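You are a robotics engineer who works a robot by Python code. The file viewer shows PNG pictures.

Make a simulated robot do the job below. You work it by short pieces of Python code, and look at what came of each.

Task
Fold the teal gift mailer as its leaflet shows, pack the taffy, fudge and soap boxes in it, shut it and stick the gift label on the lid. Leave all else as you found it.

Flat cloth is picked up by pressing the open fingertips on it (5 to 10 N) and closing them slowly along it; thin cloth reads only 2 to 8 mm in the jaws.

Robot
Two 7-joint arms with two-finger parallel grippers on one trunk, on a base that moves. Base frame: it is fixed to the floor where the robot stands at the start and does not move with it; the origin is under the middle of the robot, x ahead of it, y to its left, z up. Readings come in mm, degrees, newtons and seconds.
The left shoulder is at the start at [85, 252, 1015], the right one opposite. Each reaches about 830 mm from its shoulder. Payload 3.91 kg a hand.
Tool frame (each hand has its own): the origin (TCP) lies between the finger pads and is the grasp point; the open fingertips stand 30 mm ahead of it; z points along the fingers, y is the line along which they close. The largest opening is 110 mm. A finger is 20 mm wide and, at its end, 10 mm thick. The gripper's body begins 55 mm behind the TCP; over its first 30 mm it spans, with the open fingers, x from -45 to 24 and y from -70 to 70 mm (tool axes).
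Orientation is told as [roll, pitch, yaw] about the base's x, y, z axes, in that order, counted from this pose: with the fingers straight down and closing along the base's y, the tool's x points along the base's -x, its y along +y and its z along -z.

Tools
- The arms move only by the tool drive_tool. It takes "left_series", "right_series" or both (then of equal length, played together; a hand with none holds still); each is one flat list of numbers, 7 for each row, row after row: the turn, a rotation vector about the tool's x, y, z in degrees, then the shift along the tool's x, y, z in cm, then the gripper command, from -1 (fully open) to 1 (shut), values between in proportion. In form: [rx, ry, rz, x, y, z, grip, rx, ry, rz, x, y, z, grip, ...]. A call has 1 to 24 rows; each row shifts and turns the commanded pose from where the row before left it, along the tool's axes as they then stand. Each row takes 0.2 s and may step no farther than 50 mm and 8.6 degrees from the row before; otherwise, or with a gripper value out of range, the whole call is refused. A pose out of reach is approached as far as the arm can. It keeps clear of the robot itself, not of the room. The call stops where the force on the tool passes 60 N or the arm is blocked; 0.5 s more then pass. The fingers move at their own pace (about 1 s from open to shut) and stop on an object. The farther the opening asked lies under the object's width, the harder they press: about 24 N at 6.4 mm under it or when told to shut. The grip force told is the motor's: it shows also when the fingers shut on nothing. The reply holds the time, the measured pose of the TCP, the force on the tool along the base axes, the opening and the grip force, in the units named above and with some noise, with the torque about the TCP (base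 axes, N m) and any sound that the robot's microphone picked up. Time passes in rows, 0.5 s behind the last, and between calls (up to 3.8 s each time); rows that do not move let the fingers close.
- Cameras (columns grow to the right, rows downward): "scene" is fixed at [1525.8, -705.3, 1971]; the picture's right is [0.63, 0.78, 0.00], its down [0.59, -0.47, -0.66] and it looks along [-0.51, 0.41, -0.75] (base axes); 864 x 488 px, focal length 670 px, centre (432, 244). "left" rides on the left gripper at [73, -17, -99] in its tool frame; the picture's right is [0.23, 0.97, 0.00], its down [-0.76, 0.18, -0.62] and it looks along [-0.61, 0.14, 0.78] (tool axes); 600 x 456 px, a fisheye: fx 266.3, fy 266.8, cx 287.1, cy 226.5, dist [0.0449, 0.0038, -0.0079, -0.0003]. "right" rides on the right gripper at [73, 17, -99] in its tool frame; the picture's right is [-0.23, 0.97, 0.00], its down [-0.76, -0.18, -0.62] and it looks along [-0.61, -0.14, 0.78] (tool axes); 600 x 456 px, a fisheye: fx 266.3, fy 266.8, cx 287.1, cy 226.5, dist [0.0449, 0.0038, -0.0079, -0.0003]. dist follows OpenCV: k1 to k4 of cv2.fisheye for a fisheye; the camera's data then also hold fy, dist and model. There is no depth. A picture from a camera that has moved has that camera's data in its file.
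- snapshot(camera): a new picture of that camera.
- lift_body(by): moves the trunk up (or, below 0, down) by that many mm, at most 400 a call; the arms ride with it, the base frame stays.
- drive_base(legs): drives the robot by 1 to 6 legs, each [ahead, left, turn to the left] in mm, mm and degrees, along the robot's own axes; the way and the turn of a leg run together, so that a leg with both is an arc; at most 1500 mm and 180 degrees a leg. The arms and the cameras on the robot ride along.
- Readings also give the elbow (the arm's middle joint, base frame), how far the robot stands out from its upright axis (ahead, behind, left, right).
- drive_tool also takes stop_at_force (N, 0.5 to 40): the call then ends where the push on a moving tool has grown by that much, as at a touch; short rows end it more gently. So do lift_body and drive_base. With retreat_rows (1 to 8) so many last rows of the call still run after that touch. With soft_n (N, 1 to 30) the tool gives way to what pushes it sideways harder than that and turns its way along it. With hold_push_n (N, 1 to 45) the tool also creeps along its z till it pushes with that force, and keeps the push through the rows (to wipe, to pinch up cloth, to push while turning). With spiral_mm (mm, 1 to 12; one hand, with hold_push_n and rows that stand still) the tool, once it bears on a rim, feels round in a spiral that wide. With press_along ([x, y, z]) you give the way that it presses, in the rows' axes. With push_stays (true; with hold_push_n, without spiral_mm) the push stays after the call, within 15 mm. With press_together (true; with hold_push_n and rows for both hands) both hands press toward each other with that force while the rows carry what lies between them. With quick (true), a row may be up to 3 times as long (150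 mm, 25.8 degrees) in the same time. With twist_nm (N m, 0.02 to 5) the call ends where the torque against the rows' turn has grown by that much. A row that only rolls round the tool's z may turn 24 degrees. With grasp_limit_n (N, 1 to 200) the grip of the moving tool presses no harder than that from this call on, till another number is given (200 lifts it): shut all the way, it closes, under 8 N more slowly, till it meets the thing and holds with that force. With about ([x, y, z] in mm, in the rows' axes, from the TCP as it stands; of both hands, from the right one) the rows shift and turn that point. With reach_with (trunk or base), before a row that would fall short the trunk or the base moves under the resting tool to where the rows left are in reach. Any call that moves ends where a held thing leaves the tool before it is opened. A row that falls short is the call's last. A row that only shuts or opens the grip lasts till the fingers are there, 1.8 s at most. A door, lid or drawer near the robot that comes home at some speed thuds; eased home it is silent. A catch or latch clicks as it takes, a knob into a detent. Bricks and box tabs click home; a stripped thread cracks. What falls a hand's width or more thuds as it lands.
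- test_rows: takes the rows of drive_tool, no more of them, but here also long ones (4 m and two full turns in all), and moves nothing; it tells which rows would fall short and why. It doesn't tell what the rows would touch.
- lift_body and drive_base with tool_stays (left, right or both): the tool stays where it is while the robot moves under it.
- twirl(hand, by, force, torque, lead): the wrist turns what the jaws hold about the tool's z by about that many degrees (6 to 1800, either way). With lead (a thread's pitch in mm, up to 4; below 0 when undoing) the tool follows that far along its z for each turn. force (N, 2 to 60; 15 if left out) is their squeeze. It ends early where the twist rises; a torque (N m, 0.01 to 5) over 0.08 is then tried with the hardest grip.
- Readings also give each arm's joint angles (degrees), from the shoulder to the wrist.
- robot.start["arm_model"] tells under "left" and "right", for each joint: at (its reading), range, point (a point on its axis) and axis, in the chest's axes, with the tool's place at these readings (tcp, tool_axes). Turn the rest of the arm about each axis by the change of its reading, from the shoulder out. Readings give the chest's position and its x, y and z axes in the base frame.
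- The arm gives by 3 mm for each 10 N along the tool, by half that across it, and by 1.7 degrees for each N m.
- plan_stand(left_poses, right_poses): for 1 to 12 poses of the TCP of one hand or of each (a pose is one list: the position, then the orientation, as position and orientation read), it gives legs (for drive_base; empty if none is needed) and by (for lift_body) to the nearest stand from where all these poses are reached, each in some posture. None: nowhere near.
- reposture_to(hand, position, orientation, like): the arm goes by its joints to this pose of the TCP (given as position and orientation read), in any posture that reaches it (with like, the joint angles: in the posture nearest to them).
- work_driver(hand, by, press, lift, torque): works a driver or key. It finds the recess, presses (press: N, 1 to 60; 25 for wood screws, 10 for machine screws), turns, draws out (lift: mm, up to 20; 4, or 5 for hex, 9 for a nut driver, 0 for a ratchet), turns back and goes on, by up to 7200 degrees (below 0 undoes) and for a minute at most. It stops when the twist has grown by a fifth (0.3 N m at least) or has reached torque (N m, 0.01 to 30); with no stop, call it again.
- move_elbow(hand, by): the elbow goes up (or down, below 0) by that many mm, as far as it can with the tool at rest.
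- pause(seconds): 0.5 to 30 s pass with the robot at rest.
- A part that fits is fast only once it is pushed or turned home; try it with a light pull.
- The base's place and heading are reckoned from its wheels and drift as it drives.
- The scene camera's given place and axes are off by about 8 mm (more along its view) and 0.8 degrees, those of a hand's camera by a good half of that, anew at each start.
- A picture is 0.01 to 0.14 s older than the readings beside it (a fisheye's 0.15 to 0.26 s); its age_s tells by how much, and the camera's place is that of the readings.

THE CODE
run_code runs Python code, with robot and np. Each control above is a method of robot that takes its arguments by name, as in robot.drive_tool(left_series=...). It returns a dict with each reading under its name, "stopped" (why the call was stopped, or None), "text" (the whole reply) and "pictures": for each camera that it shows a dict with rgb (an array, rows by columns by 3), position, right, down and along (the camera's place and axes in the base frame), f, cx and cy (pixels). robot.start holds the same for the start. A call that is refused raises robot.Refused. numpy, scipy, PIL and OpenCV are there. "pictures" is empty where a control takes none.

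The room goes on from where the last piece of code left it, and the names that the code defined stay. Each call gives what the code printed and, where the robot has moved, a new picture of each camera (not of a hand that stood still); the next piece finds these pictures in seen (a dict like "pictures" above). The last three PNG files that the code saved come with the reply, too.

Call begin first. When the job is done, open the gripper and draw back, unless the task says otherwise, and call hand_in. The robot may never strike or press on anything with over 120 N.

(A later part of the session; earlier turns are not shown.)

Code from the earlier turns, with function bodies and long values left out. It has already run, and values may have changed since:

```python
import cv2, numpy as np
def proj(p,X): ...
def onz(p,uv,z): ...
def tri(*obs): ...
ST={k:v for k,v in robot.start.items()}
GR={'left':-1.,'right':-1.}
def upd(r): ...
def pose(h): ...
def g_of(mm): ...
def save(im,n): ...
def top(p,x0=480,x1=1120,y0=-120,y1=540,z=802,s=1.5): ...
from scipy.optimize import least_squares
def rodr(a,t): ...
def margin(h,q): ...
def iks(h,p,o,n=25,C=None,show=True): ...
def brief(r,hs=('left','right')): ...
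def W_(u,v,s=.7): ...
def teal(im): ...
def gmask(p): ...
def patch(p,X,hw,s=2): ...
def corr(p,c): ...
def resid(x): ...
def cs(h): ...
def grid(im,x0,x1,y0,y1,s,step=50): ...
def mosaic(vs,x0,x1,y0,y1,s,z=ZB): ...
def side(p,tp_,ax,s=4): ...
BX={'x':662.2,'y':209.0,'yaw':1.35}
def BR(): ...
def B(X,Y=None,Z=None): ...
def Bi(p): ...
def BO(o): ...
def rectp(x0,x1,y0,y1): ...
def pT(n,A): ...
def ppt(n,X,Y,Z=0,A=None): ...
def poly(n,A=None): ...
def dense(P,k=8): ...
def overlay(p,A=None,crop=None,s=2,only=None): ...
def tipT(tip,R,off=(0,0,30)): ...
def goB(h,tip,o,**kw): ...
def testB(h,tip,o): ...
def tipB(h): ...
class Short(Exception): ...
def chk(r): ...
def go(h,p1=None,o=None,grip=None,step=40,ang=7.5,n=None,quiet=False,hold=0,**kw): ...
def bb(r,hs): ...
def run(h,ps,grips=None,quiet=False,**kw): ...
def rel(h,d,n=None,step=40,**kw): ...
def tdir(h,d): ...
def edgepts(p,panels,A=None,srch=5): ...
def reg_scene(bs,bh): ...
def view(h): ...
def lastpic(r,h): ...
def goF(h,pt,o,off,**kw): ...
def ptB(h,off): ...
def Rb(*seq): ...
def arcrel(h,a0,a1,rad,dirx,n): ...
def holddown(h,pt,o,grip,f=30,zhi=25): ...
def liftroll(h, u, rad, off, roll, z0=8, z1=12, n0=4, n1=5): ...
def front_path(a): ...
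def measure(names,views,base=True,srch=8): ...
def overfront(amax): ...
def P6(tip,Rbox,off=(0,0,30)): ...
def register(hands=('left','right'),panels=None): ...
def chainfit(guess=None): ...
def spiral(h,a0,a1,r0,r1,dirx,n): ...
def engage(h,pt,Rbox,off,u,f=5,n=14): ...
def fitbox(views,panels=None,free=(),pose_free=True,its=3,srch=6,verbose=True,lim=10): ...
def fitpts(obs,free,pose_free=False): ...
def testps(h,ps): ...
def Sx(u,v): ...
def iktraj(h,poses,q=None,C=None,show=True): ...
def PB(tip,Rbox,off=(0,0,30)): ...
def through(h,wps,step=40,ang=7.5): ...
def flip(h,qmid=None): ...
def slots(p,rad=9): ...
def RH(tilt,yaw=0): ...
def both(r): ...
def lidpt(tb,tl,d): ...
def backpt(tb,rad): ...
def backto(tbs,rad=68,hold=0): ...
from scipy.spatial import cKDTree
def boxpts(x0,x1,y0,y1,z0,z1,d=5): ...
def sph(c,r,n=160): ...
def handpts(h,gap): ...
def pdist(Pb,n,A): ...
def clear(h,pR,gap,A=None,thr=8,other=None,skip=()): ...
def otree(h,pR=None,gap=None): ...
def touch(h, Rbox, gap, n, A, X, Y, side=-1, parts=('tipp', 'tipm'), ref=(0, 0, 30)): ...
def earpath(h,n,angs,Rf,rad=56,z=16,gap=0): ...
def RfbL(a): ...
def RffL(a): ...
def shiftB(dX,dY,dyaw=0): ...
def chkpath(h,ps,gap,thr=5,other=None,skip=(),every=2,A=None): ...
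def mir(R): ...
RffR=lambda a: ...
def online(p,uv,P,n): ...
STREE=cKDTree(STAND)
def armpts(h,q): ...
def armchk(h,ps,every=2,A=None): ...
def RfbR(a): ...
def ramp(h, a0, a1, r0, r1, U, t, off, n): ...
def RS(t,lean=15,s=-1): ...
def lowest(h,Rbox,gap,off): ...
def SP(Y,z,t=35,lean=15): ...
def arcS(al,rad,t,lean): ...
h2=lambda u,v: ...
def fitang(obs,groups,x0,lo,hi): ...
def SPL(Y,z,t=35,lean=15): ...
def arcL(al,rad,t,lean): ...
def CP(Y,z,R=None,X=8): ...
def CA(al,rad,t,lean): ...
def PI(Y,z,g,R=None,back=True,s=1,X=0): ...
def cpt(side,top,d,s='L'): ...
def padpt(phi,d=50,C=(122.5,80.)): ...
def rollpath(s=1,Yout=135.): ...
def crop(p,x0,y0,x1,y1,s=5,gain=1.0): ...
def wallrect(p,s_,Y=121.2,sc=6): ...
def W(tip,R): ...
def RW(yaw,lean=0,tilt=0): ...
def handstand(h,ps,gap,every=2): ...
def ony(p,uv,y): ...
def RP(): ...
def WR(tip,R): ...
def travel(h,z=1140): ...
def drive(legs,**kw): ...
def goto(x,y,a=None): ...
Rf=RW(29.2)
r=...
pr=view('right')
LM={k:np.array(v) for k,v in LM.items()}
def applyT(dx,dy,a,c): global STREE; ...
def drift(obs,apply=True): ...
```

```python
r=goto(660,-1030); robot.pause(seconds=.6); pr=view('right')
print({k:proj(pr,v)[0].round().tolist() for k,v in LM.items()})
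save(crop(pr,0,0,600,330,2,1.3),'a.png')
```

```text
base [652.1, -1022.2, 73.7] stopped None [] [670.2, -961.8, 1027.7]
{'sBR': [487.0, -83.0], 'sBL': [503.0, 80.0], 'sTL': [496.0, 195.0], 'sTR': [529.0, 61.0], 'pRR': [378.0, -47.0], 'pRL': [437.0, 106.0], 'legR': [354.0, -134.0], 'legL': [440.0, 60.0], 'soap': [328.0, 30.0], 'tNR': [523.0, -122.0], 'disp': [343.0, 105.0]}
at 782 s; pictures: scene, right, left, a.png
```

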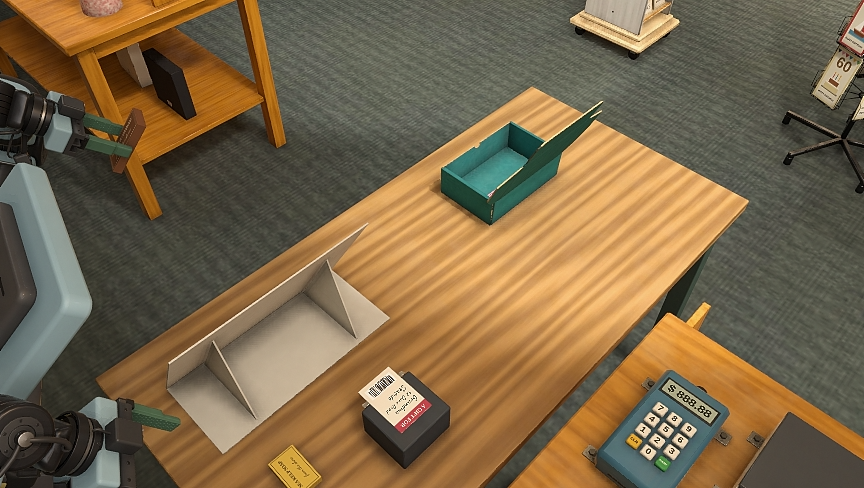

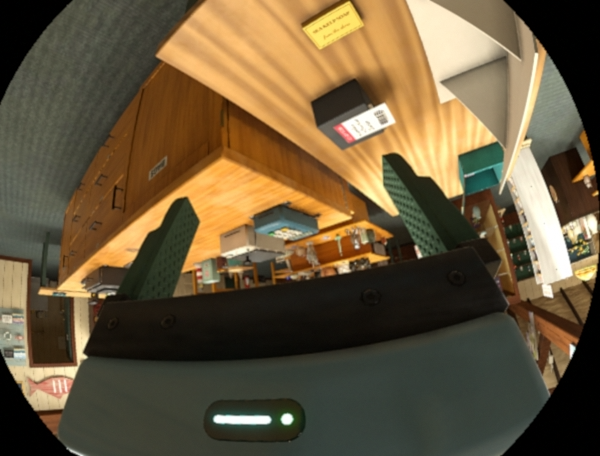

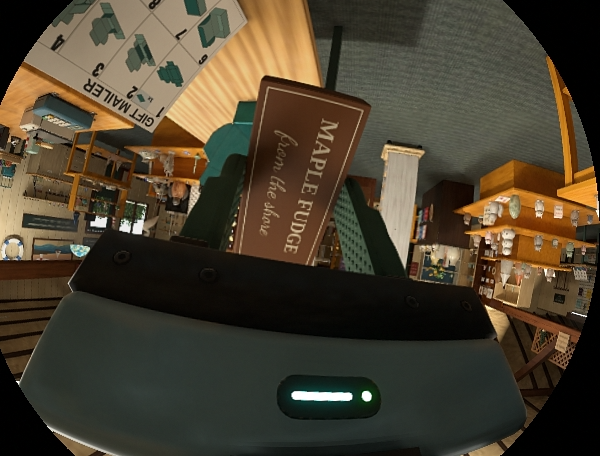

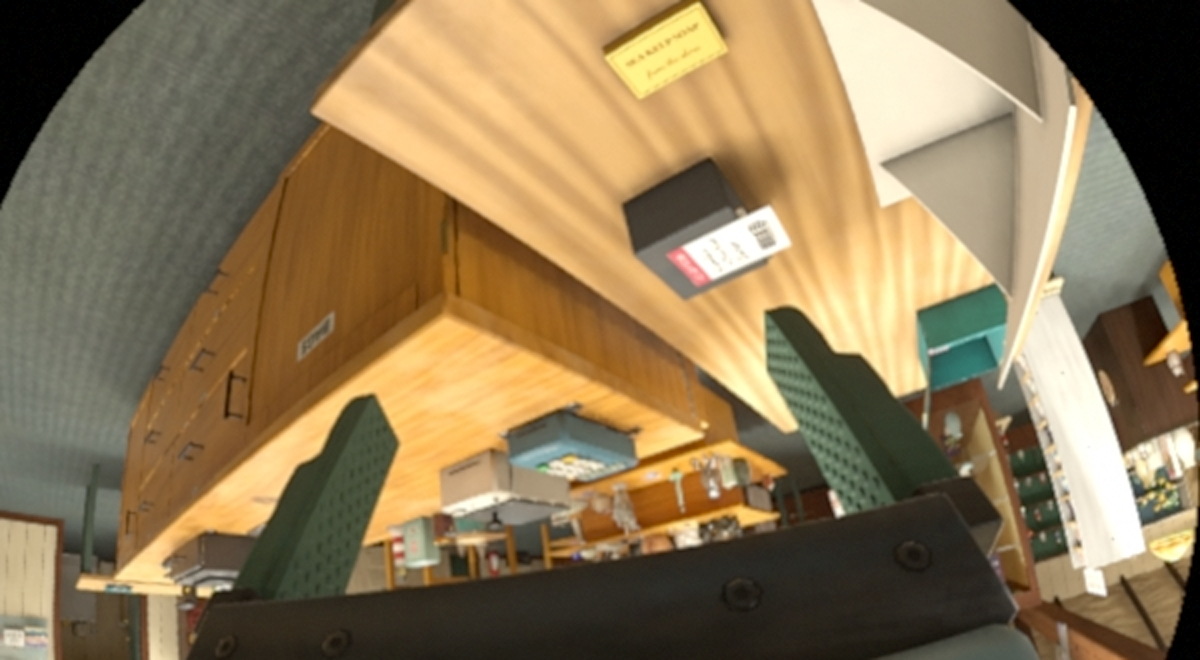

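```python
pl=view('left')
drift([('pRL',pr,h2(882,207)),('sTL',pr,h2(1000,388)),('sTR',pr,h2(1076,108)),('sBL',pl,(248,20)),('sTL',pl,(151,132))])
C=np.array([onz(pr,h2(*uv),820) for uv in((604,57),(699,2),(728,50),(641,99))]); print(C.round(1),C.mean(0))
c=C.mean(0); d=(C[0]+C[3]-C[1]-C[2]); ya=np.degrees(np.arctan2(d[1],d[0])); print(ya)
ps=through('right',[W([1030,-600,1040],RW(110,20)),W([c[0]+20,c[1]-20,950],RW(150,5)),W([c[0]+5,c[1],890],RW(ya+180))],step=25,ang=7)
ps2=ps+[W([c[0],c[1],805],RW(ya+180))]
t_=testps('right',ps2); print(handstand('right',ps2,76),armchk('right',ps2),t_)
if 'every row' in t_ and handstand('right',ps2,76)>40:
    GR['right']=g_of(76)
    run('right',ps); robot.pause(seconds=.6); pr2=view('right')
    save(np.hstack([grid(top(v,880,1060,-640,-460,z=820,s=3.5),880,1060,-640,-460,3.5,20) for v in (pr2,pr)]),'b.png')
```

```text
drift [-7.9 -7.5  0. ] about [ 734. -311.    0.] res [[-1.3, 0.4], [0.3, -0.3], [0.1, -0.0], [-0.4, -0.4], [1.1, -0.4]]
[[1004.4 -568.3  820. ]
 [ 921.4 -581.2  820. ]
 [ 912.7 -529.4  820. ]
 [ 994.5 -514.9  820. ]] [ 958.3 -548.5  820. ]
9.42304068968703
108 {'stand': 113, 'table': 165, 'box': 597, 'margin': 0} every row is in reach
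t=786.5 | R tipB=[ 252.2 -835.5   89.7] o=[  -0.2    0.  -179.8] F=[0.3, -0.4, 0.0] M=[-0.01, -0.05, -0.03] gap=76.1 gf=0.1
at 787 s; pictures: scene, right, b.png
```

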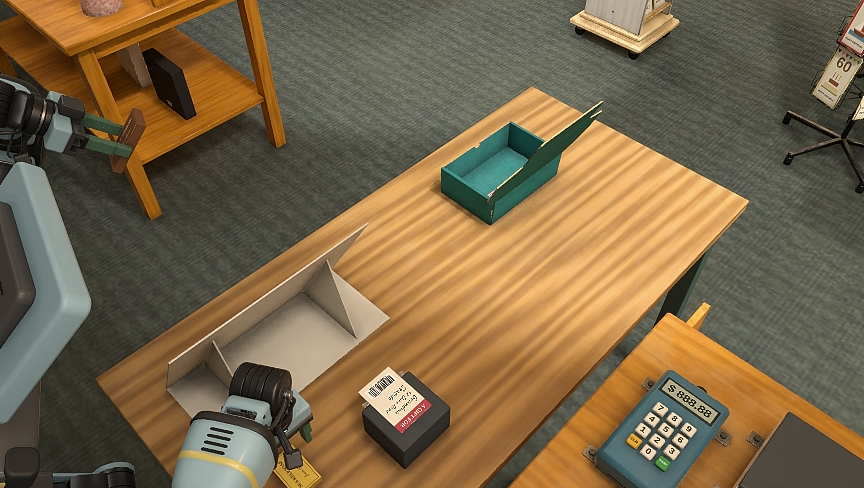

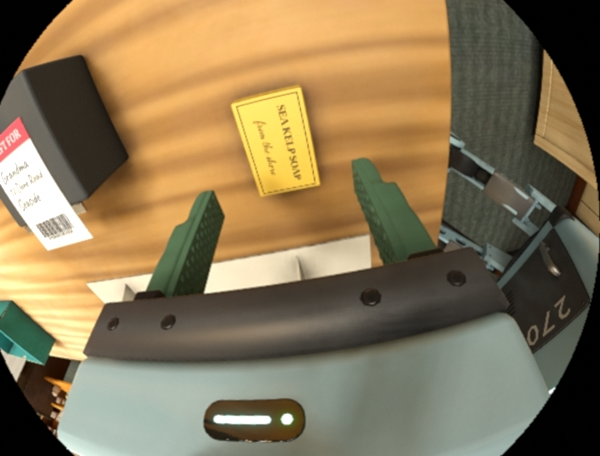

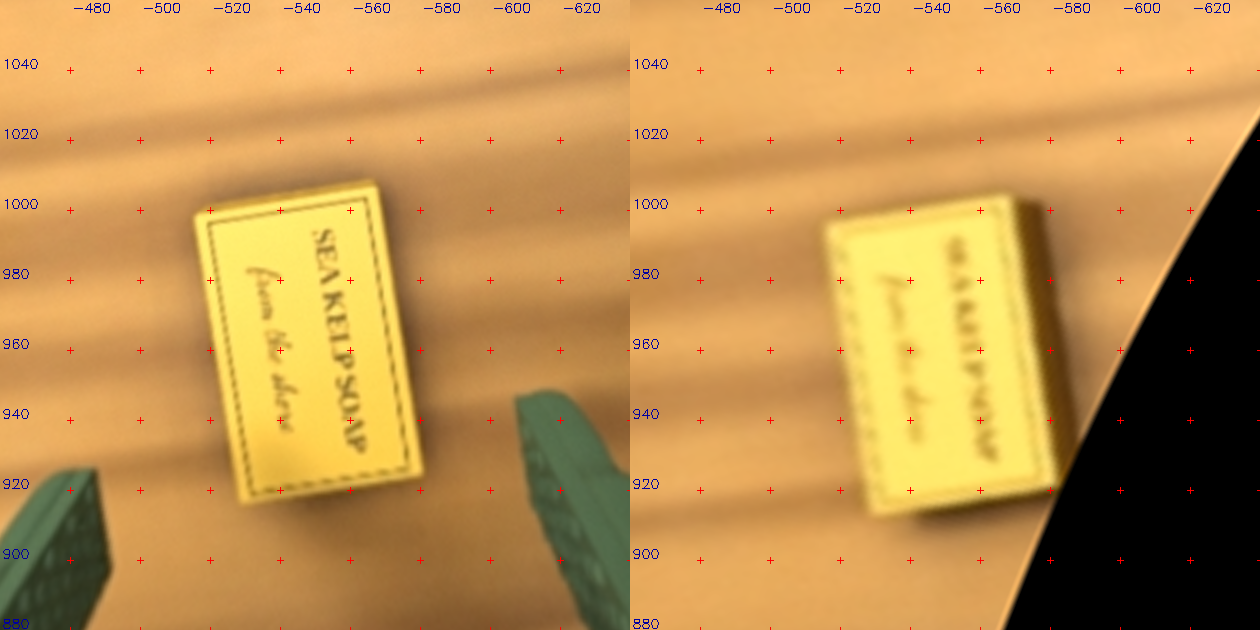

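```python
save(np.hstack([crop(pr2,0,40,150,270,4),crop(pr,290,50,420,280,4)]),'a.png')
for n,a,b in[('free+y',(47,250),(791,243)),('free-y',(92,238),(770,206)),('red-y',(20,119),(667,256))]:
    print(n,tri((pr2,a),(pr,h2(*b))))
Rs=RW(189.3); GR['right']=g_of(70)
run('right',through('right',[W([961,-548,845],Rs)],step=15),quiet=True)
r=run('right',through('right',[W([961,-548,805],Rs)],step=5),stop_at_force=4)
if not r['stopped']:
    r=run('right',[pose('right')]*5,g_of(44))
    r=run('right',through('right',[W([965,-552,860],Rs)],step=10))
    r1=upd(robot.pause(seconds=1.5)); print(r1.get('right_mean force'))
    ps=through('right',[W([1000,-590,950],RW(150,5)),W([1040,-620,1060],RW(100,25)),WR([450,-260,1190],RW(0,48))],step=25,ang=7)
    t_=testps('right',ps); print(handstand('right',ps,54),armchk('right',ps),t_)
    if 'every row' in t_: run('right',ps)
```

```text
free+y (array([ 909.5, -310. ,  873.2]), [1.1, 1.1])
free-y (array([ 922.6, -385.6,  874.7]), [0.1, 0.1])
red-y (array([1034.9, -369.7,  877.8]), [1.0, 1.0])
t=790.2 | R tipB=[ 248.6 -833.7    3.9] o=[   0.1    0.  -179.5] F=[0.1, -1.2, 0.1] M=[-0.01, -0.01, 0.04] gap=69.9 gf=0.1
t=791.8 | R tipB=[ 248.6 -833.5    4.1] o=[   0.     0.  -179.1] F=[-0.9, 0.4, 0.2] M=[0.03, 0.03, 0.0] gap=53.3 gf=22.3
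t=793.5 | R tipB=[ 251.4 -837.1   61.6] o=[   0.1    0.1 -179.6] F=[-0.8, -0.5, -0.2] M=[-0.02, 0.03, 0.0] gap=53.3 gf=22.4
[0.08, 0.01, -0.65]
118 {'stand': 120, 'table': 207, 'box': 615, 'margin': 2} every row is in reach
t=799.4 | R tipB=[ 297.6 -958.8  391.1] o=[  0.1 -48.1  65.1] F=[-0.5, 0.2, -0.5] M=[-0.03, 0.0, -0.03] gap=53.3 gf=22.7
at 799 s; pictures: scene, right, a.png
```

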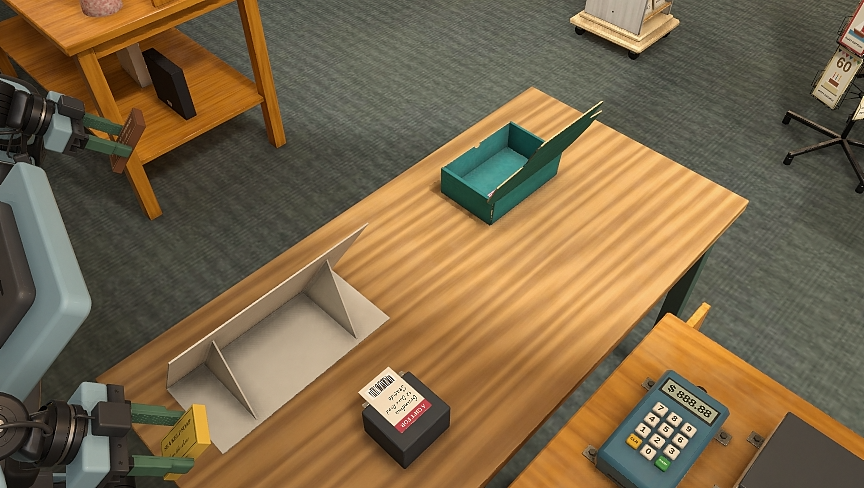

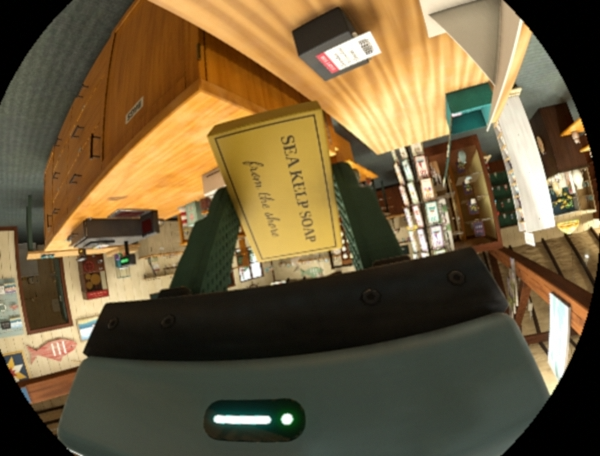

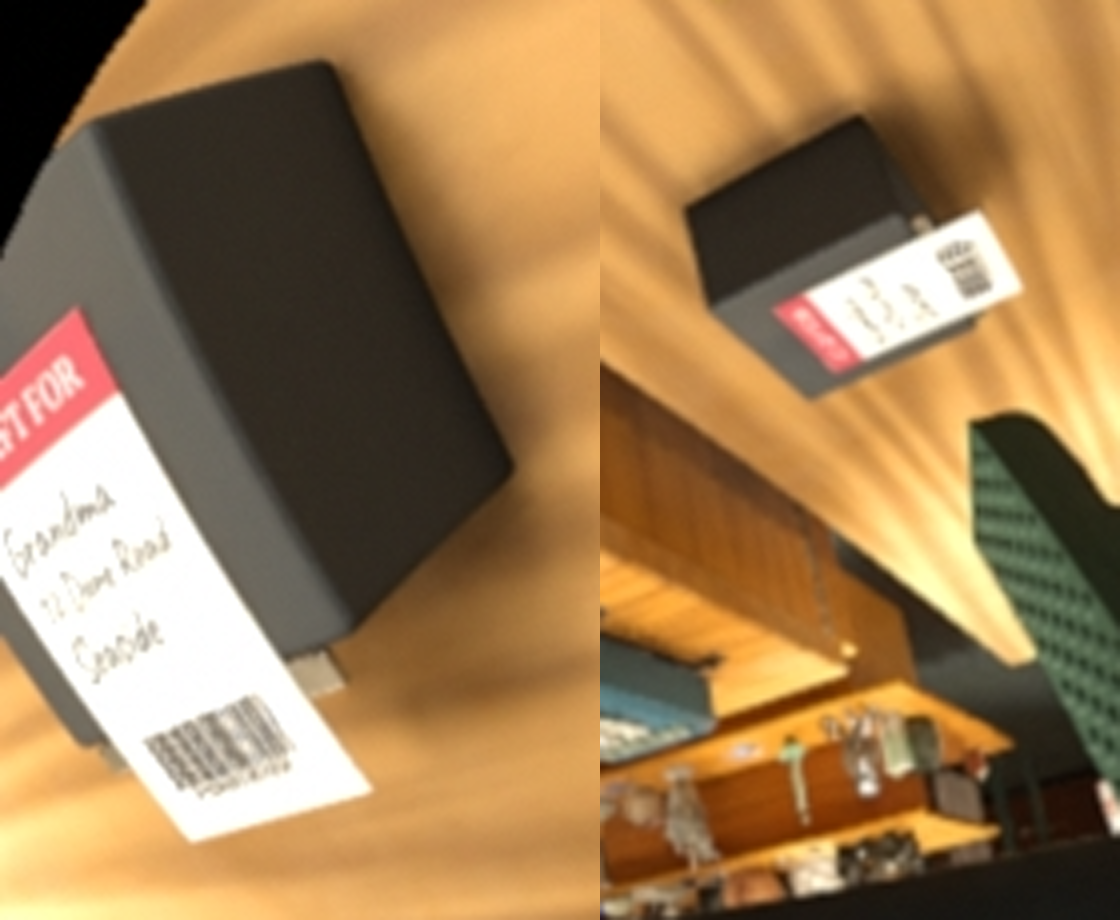

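```python
LM.update(labFL=np.array([909.5,-310,874.]),labFR=np.array([922.6,-385.6,874.7]),labRR=np.array([1034.9,-369.7,876.]))
print(ST['left_elbow'],ST['right_elbow'],ST['stands out'])
r=goto(620,-1080)
if not r['stopped']: r=goto(170,-1080)
if not r['stopped']: r=drive([[0,0,9-ST['robot x, y, heading'][2]]])
if not r['stopped']: r=goto(90,-450)
robot.pause(seconds=.6); pr=view('right'); pl=view('left'); print(ST['left_finger_gap'],ST['right_finger_gap'])
print({k:proj(pr,v)[0].round().tolist() for k,v in LM.items() if k[0] in 'st'})
print({k:proj(pl,v)[0].round().tolist() for k,v in LM.items() if k[0] in 'st'})
save(crop(pr,0,0,600,330,2,1.3),'a.png'); save(overlay(pl,crop=(0,0,600,330)),'b.png')
```

```text
[175.6, -690.5, 1110.7] [1196.1, -993.1, 1195.1] [463.0, 319.0, 630.0, 582.0]
base [623.1, -1083.2, 73.9] stopped None [] [637.9, -1017.7, 1027.3]
base [175.8, -1080.9, 73.9] stopped None [] [193.1, -1013.3, 1029.3]
base [173.0, -1077.8, 7.5] stopped None [] [241.4, -1069.9, 1027.1]
base [90.8, -457.6, 7.7] stopped None [] [158.9, -447.1, 1028.8]
51.3 53.3
{'sBR': [225.0, -44.0], 'sBL': [483.0, -63.0], 'sTL': [520.0, 103.0], 'sTR': [275.0, 145.0], 'soap': [302.0, 67.0], 'tNR': [135.0, -81.0]}
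{'sBR': [-2.0, -33.0], 'sBL': [169.0, -75.0], 'sTL': [127.0, 105.0], 'sTR': [-26.0, 104.0], 'soap': [68.0, 41.0], 'tNR': [-34.0, -45.0]}
at 815 s; pictures: scene, right, left, a.png, b.png
```

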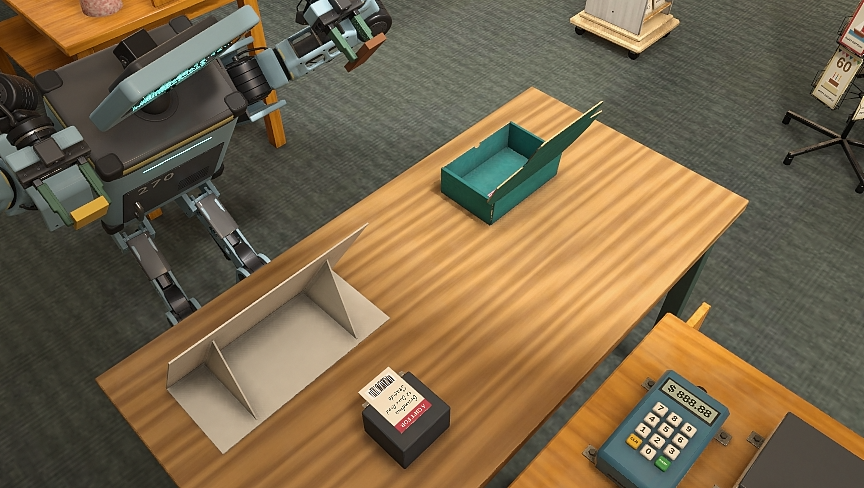

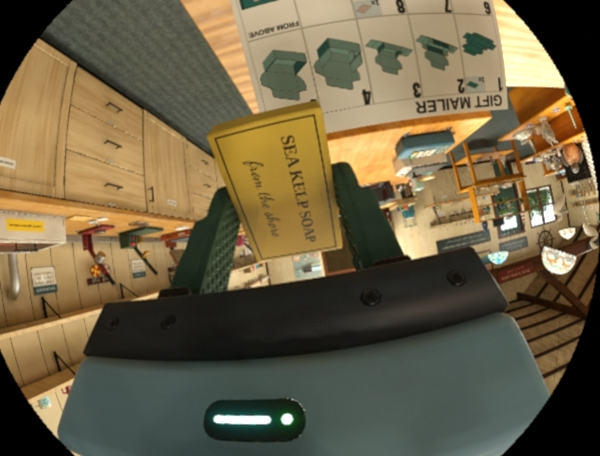

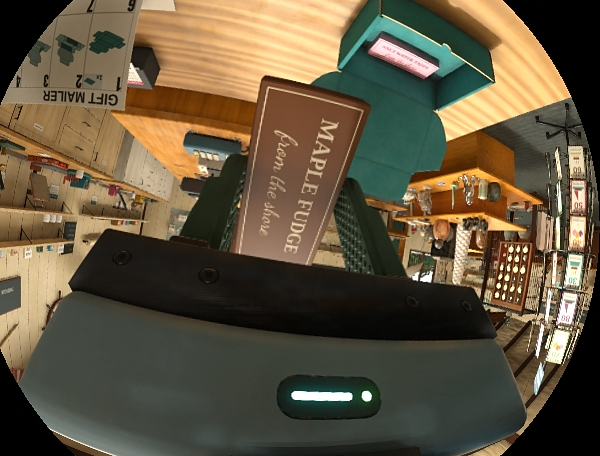

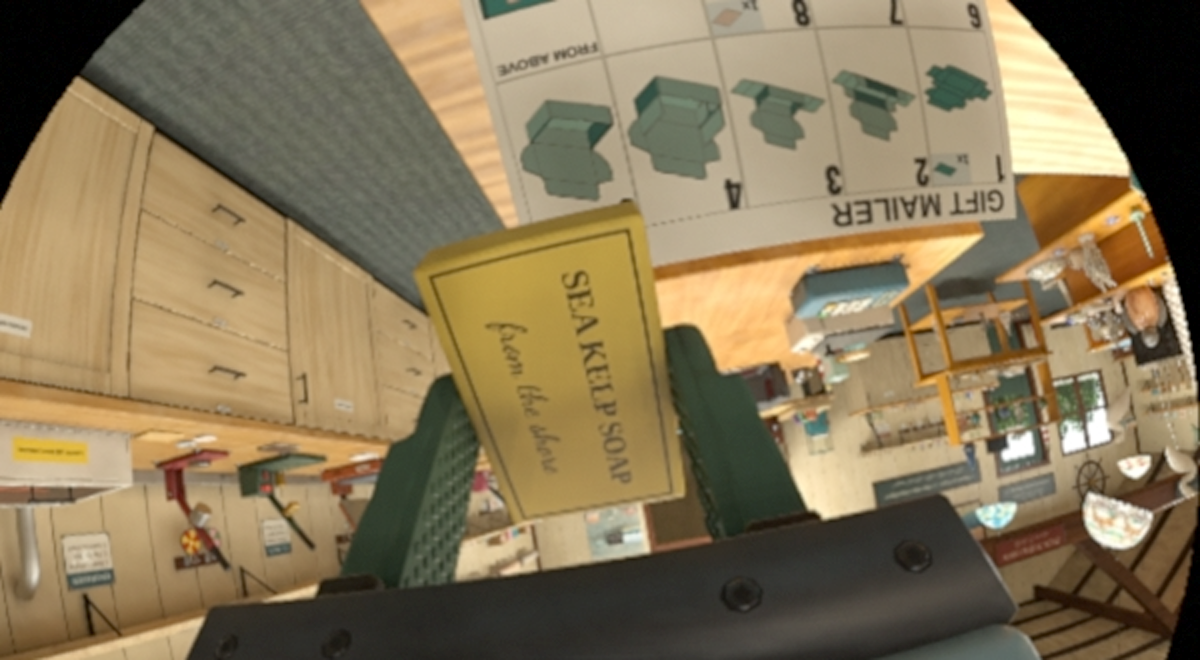

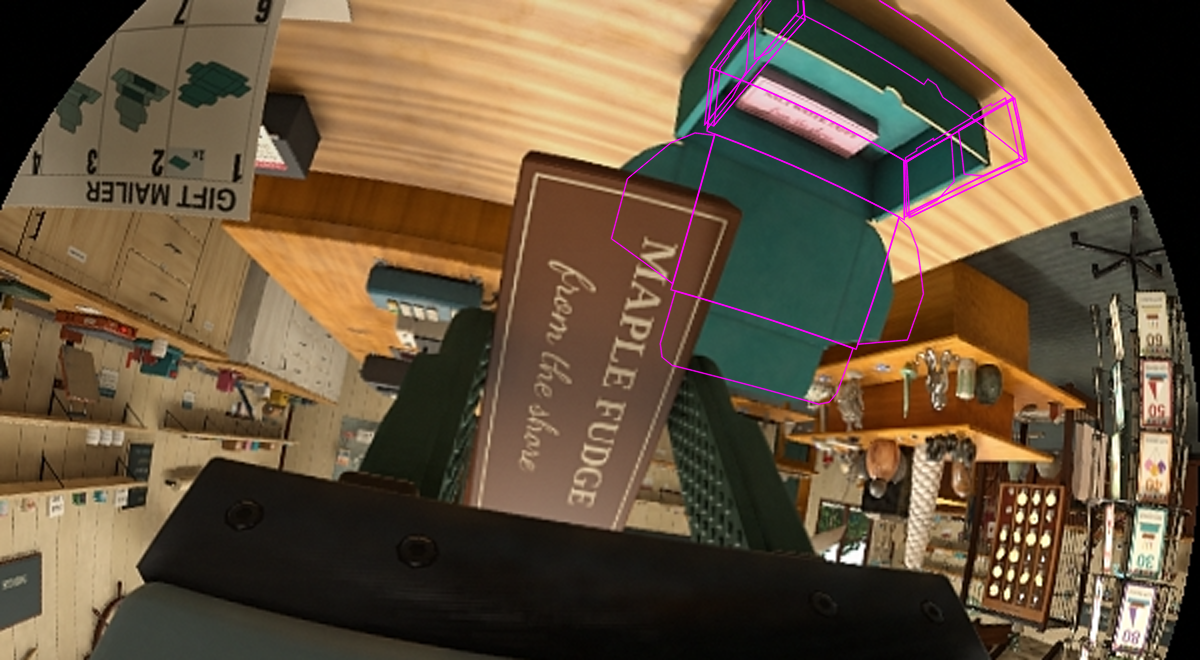

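```python
drift([('sTL',pr,h2(1016,218)),('sTL',pl,h2(250,221)),(B(-82,126,81),pl,h2(987,163)),(B(-82,-126,81),pl,h2(763,27)),(B(82,126,82),pl,h2(871,220)),(B(82,-130,80),pl,h2(677,137))])
print(BX)
t=B(-520,0,0); r=goto(t[0],t[1],BX['yaw']); robot.pause(seconds=.6)
pr=view('right'); pl=view('left')
save(overlay(pr,crop=(0,0,600,330)),'a.png'); save(overlay(pl,crop=(0,0,600,330)),'b.png')
```

```text
drift [ 30.4 -12.8  -0.7] about [634.  80.   0.] res [[-2.2, 0.6], [-2.0, -0.6], [0.9, 1.1], [0.5, 2.0], [2.6, 1.0], [-0.6, -1.0]]
{'x': 617.7742351038835, 'y': 224.62773230718832, 'yaw': np.float64(8.294207735282859)}
base [102.9, 141.2, 8.6] stopped None [] [170.3, 148.6, 1027.8]
at 822 s; pictures: scene, right, left, a.png, b.png
```

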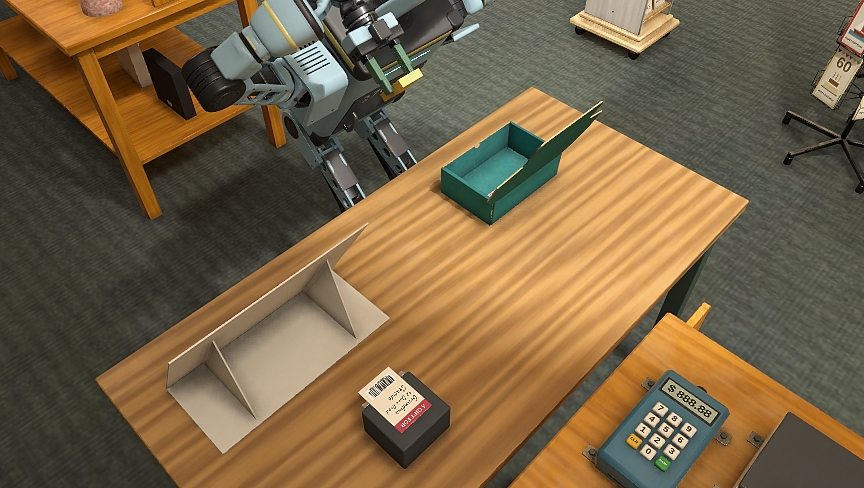

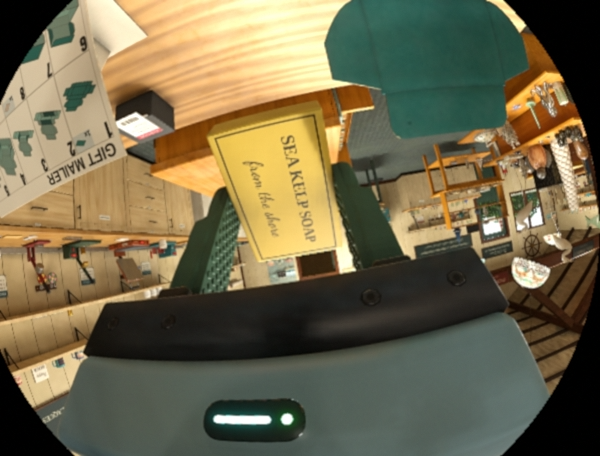

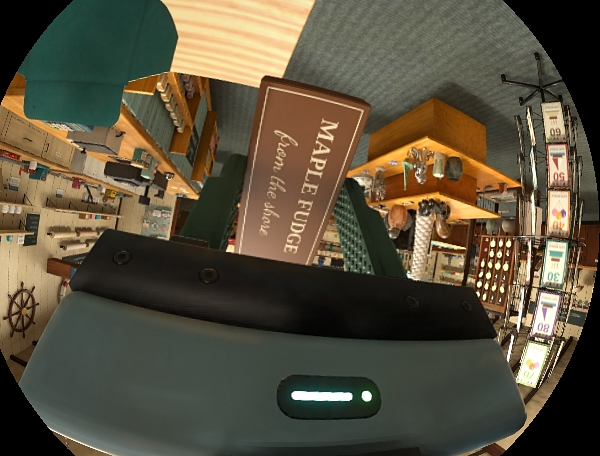

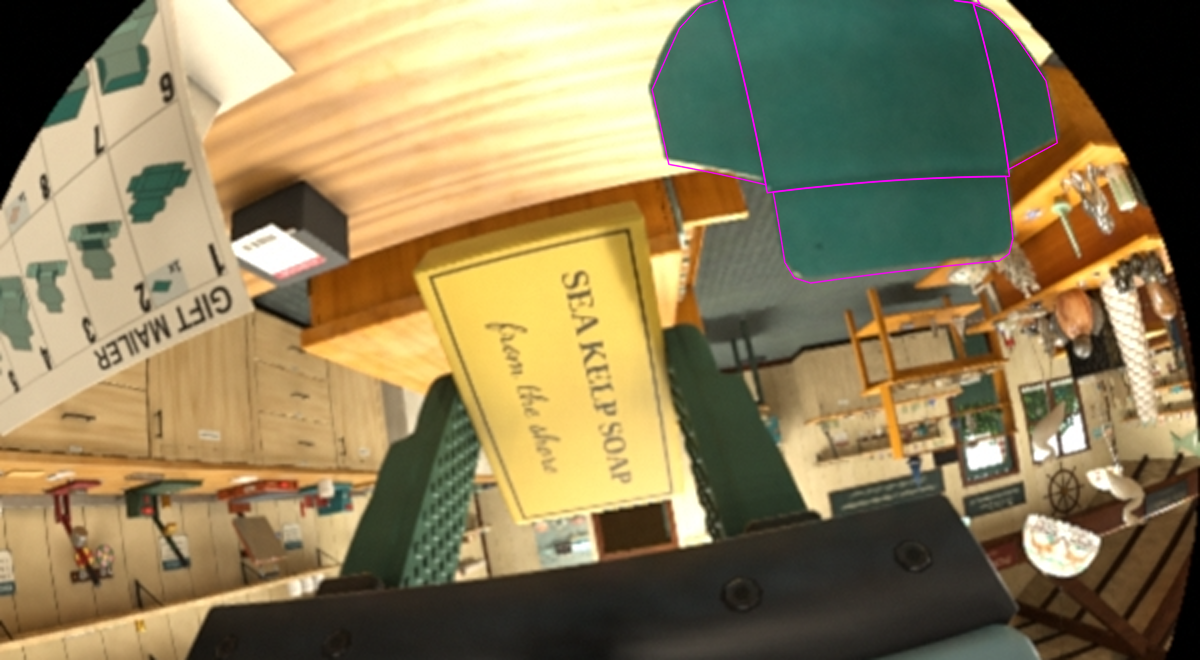

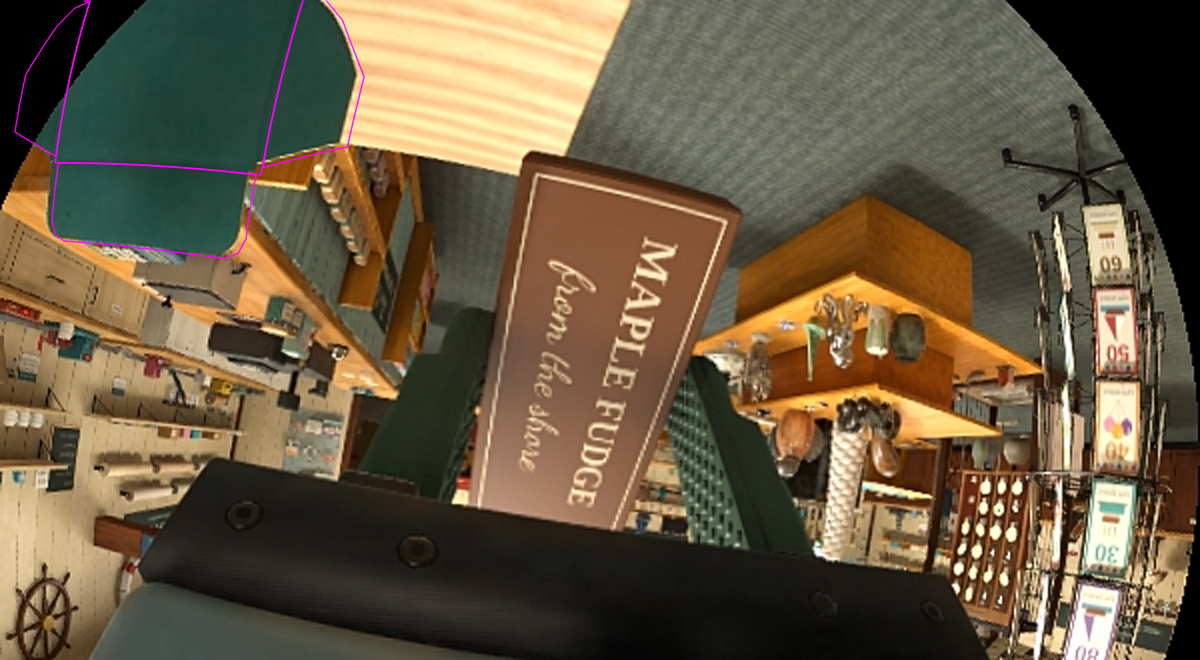

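```python
ps=through('right',[PB([-70,-280,260],RW(10,25)),PB([-60,-260,150],RW(45,0))],step=25,ang=6)
t_=testps('right',ps); print(handstand('right',ps,54),armchk('right',ps),t_)
if 'every row' in t_: run('right',ps)
ps=through('left',[PB([-70,250,270],RW(10,28)),PB([-40,160,170],RW(45,0)),PB([-22,46,125],RW(90,0))],step=25,ang=6)
t_=testps('left',ps); print(armchk('left',ps),chkpath('left',ps,52,thr=20,other=otree('right')),t_)
if 'every row' in t_: run('left',ps)
robot.pause(seconds=.6); pr=view('right'); pl=view('left')
save(overlay(pr,crop=(0,0,600,330)),'a.png'); save(overlay(pl,crop=(0,0,600,330)),'b.png')
```

```text
183 {'stand': 203, 'table': 230, 'box': 212, 'margin': 16} every row is in reach
t=824.7 | R tipB=[ -58.7 -259.6  149.1] o=[ 0.1  0.1 44.9] F=[0.2, 0.0, -0.9] M=[0.01, -0.01, 0.0] gap=53.3 gf=22.4
{'stand': 486, 'table': 204, 'box': 149, 'margin': 1} {} every row is in reach
t=829.7 | L tipB=[-21.9  45.3 123.9] o=[-0.1  0.2 90.1] F=[-0.4, 0.0, -1.0] M=[0.0, -0.02, 0.01] gap=51.3 gf=23.8
at 830 s; pictures: scene, right, left, a.png, b.png
```

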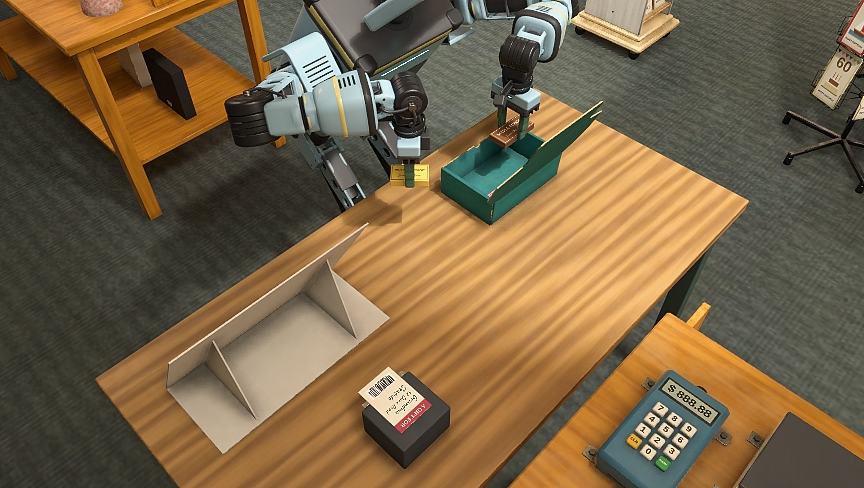

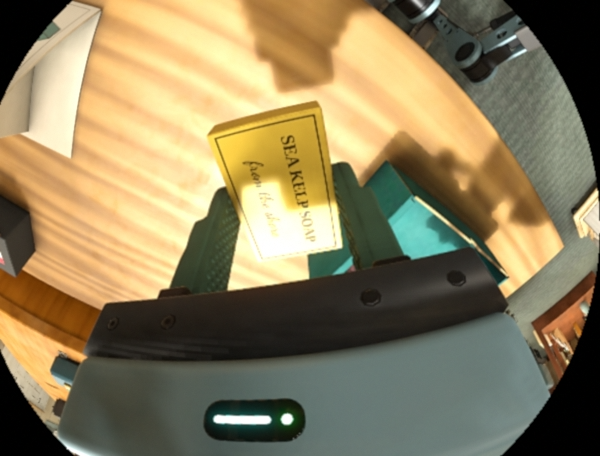

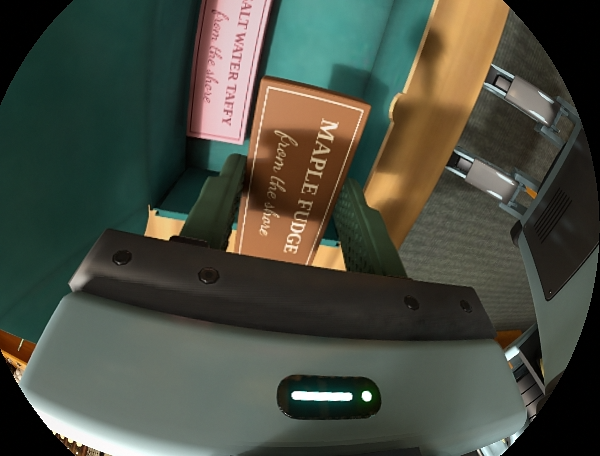

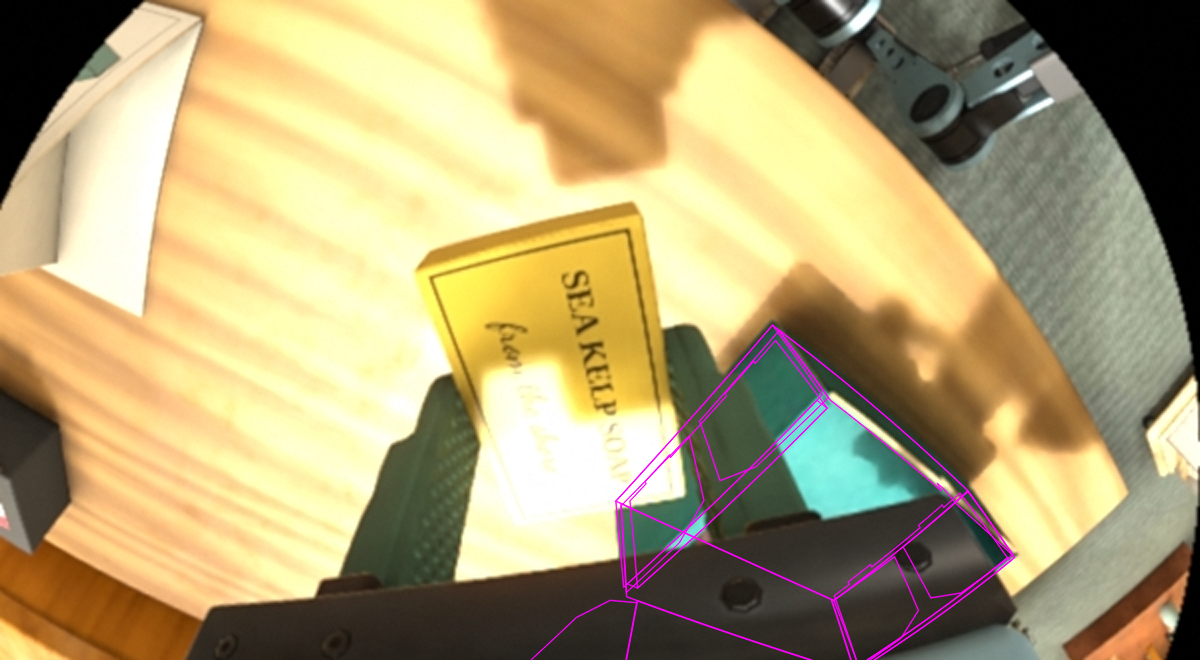

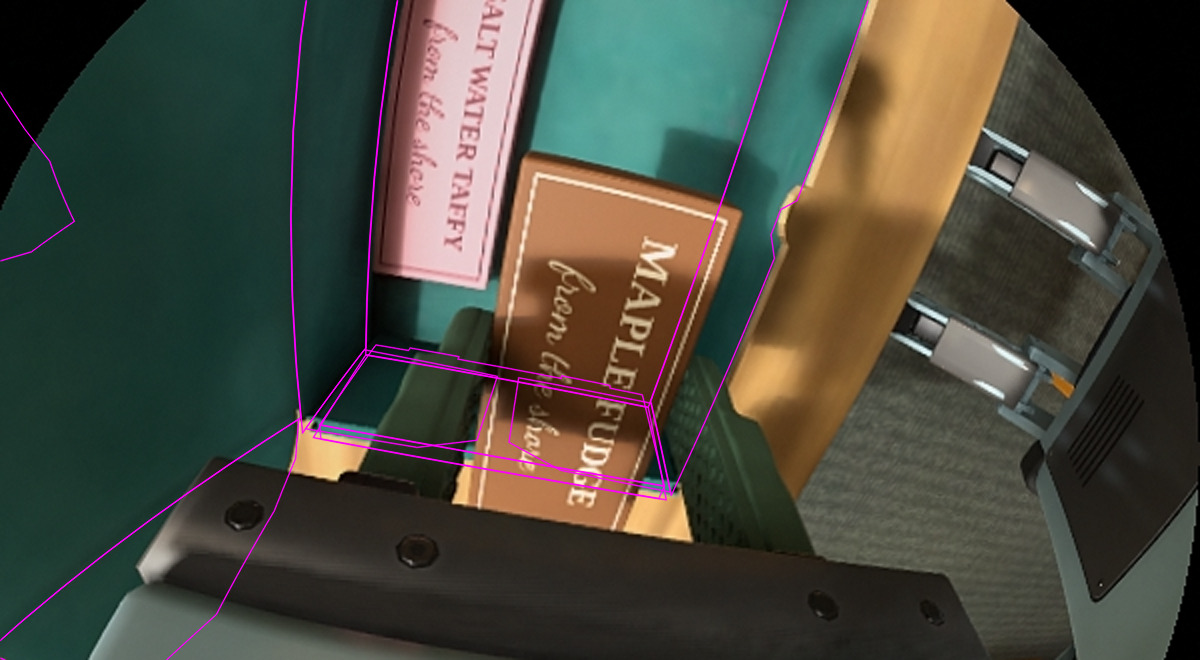

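```python
drift([(B(-82.2,-11,81.5),pl,h2(808,187)),(B(-82.2,11,81.5),pl,h2(785,240)),(B(82.2,132,81),pl,h2(303,428)),(B(-82.2,132,81),pl,h2(678,490)),(B(-82.2,-132,0),pr,h2(772,321)),(B(-82.2,-126,81.5),pr,h2(831,395))])
print([Bi(onz(pl,h2(*uv),823)).round(1) for uv in((486,288),(374,274),(542,3))])
p,R=pose('left'); zt=p[2]-30+15
print('fudge near corners',[Bi(onz(pl,h2(*uv),zt)).round(1) for uv in((527,162),(737,218))],tipB('left'))
R90=Rb(('z',90))
ps=through('left',[PB([-23,46,70],R90),PB([-23,46,16],R90)],step=12)
print(chkpath('left',ps,62,thr=10,skip=('base','table')))
```

```text
drift [-0.7 -6.8 -0.9] about [563. 218.   0.] res [[-0.1, -0.7], [-0.5, 2.0], [2.9, -0.0], [-4.4, 3.1], [-2.7, -4.2], [-1.9, -2.0]]
[array([18. , 77.7, 23. ]), array([72.1, 80.9, 23. ]), array([ 19.8, -49. ,  23. ])]
fudge near corners [array([  5.4,  -0.5, 138.9]), array([-42.3,  -0.7, 138.9])] [-21.   52.4 123.9]
{}
at 830 s; pictures: none, as the robot has not moved
```

```python
def place(h,X,Y,w):
    run(h,through(h,[PB([X,Y,100],R90),PB([X,Y,40],R90)],step=12),quiet=True)
    r=run(h,through(h,[PB([X,Y,15],R90)],step=4),stop_at_force=4)
    if r['stopped']: return False
    r=rel(h,[0,0,-14],step=1.5,stop_at_force=3)
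    if not r['stopped']: return False
    r=run(h,[pose(h)]*4,g_of(w+9))
    r=run(h,through(h,[PB([X,Y,40],R90)],step=6)+[PB([X,Y,z],R90) for z in (60,85,110,130)])
    return True
if place('left',-25,46,51.3):
    robot.pause(seconds=.5); pl=view('left'); save(overlay(pl,crop=(0,0,600,330)),'a.png')
    ps=through('left',[PB([-40,160,170],RW(45,0)),PB([-50,260,170],RW(0,0))],step=25,ang=6); GR['left']=g_of(100)
    run('left',ps)
    ps=through('right',[PB([-40,-160,150],RW(70)),PB([-25,-56,125],R90)],step=25,ang=6)
    print(armchk('right',ps),testps('right',ps)); run('right',ps); robot.pause(seconds=.5)
    pr=view('right'); pl=view('left'); save(overlay(pl,crop=(0,0,600,330)),'b.png'); save(overlay(pr,crop=(0,0,600,330)),'c.png')
```

```text
t=834.2 | L tipB=[-24.3  47.1  16.2] o=[-0.1 -0.3 90.1] F=[0.5, 1.0, -0.5] M=[0.01, 0.03, 0.0] gap=51.3 gf=22.8
t=836.2 | L tipB=[-23.5  45.5   9.5] o=[-0.2 -0.2 90.1] F=[-0.3, -0.3, 0.4] M=[-0.06, -0.07, 0.0] gap=51.3 gf=23.5
   >> stopped in row 8 (left hand): touch
t=837.9 | L tipB=[-23.5  45.4   9.5] o=[-0.2 -0.2 90.1] F=[0.0, -0.3, 0.1] M=[0.02, -0.01, -0.04] gap=60.5 gf=0.0
t=840.3 | L tipB=[-26.   46.3 130.7] o=[-0.2 -0.2 90.1] F=[0.7, 0.5, 0.2] M=[0.02, 0.02, -0.01] gap=60.5 gf=0.0
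t=844.3 | L tipB=[-49.7 260.  168.5] o=[-0.4  0.2 -0. ] F=[0.1, -0.3, -0.1] M=[0.01, -0.01, 0.02] gap=100.1 gf=0.1
{'stand': 166, 'table': 212, 'box': 134, 'margin': 0} right hand would fall short: row 7, 8, 9, 10 (row 7: joint 2 at its end (1 is at the shoulder); short by 12.0 mm and 2.0 degrees; another posture of the arm reaches the last pose; with reach_with the robot looks for a place from which the rows are in reach)
t=846.4 | L p=[534.8, 468.5, 998.4] o=[-0.3, 0.2, 7.6] F=[-0.6, -0.3, 0.3] M=[0.01, 0.02, -0.06] gap=100.1 gf=0.0 | R p=[598.9, 83.8, 972.8] o=[-0.3, -0.3, 83.3] F=[0.2, -0.4, -0.7] M=[-0.02, -0.01, -0.02] gap=53.3 gf=21.7
   >> right hand out of reach, approached as far as the arm can: row 7 (row 7: joint 2 at its end (1 is at the shoulder); short by 12.0 mm and 2.0 degrees)
Traceback (most recent call last):
  File "code157", line 16, in <module>
    print(armchk('right',ps),testps('right',ps)); run('right',ps); robot.pause(seconds=.5)
                                                  ~~~^^^^^^^^^^^^
  File "code27", line 25, in run
    r=upd(robot.drive_tool(**{h+'_series':flat(rows[i:i+24])},**kw)); chk(r)
                                                                      ~~~^^^
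  File "code27", line 5, in chk
    brief(r); raise Short('fell short')
              ^^^^^^^^^^^^^^^^^^^^^^^^^
Short: fell short
at 846 s; pictures: scene, right, left, a.png
```

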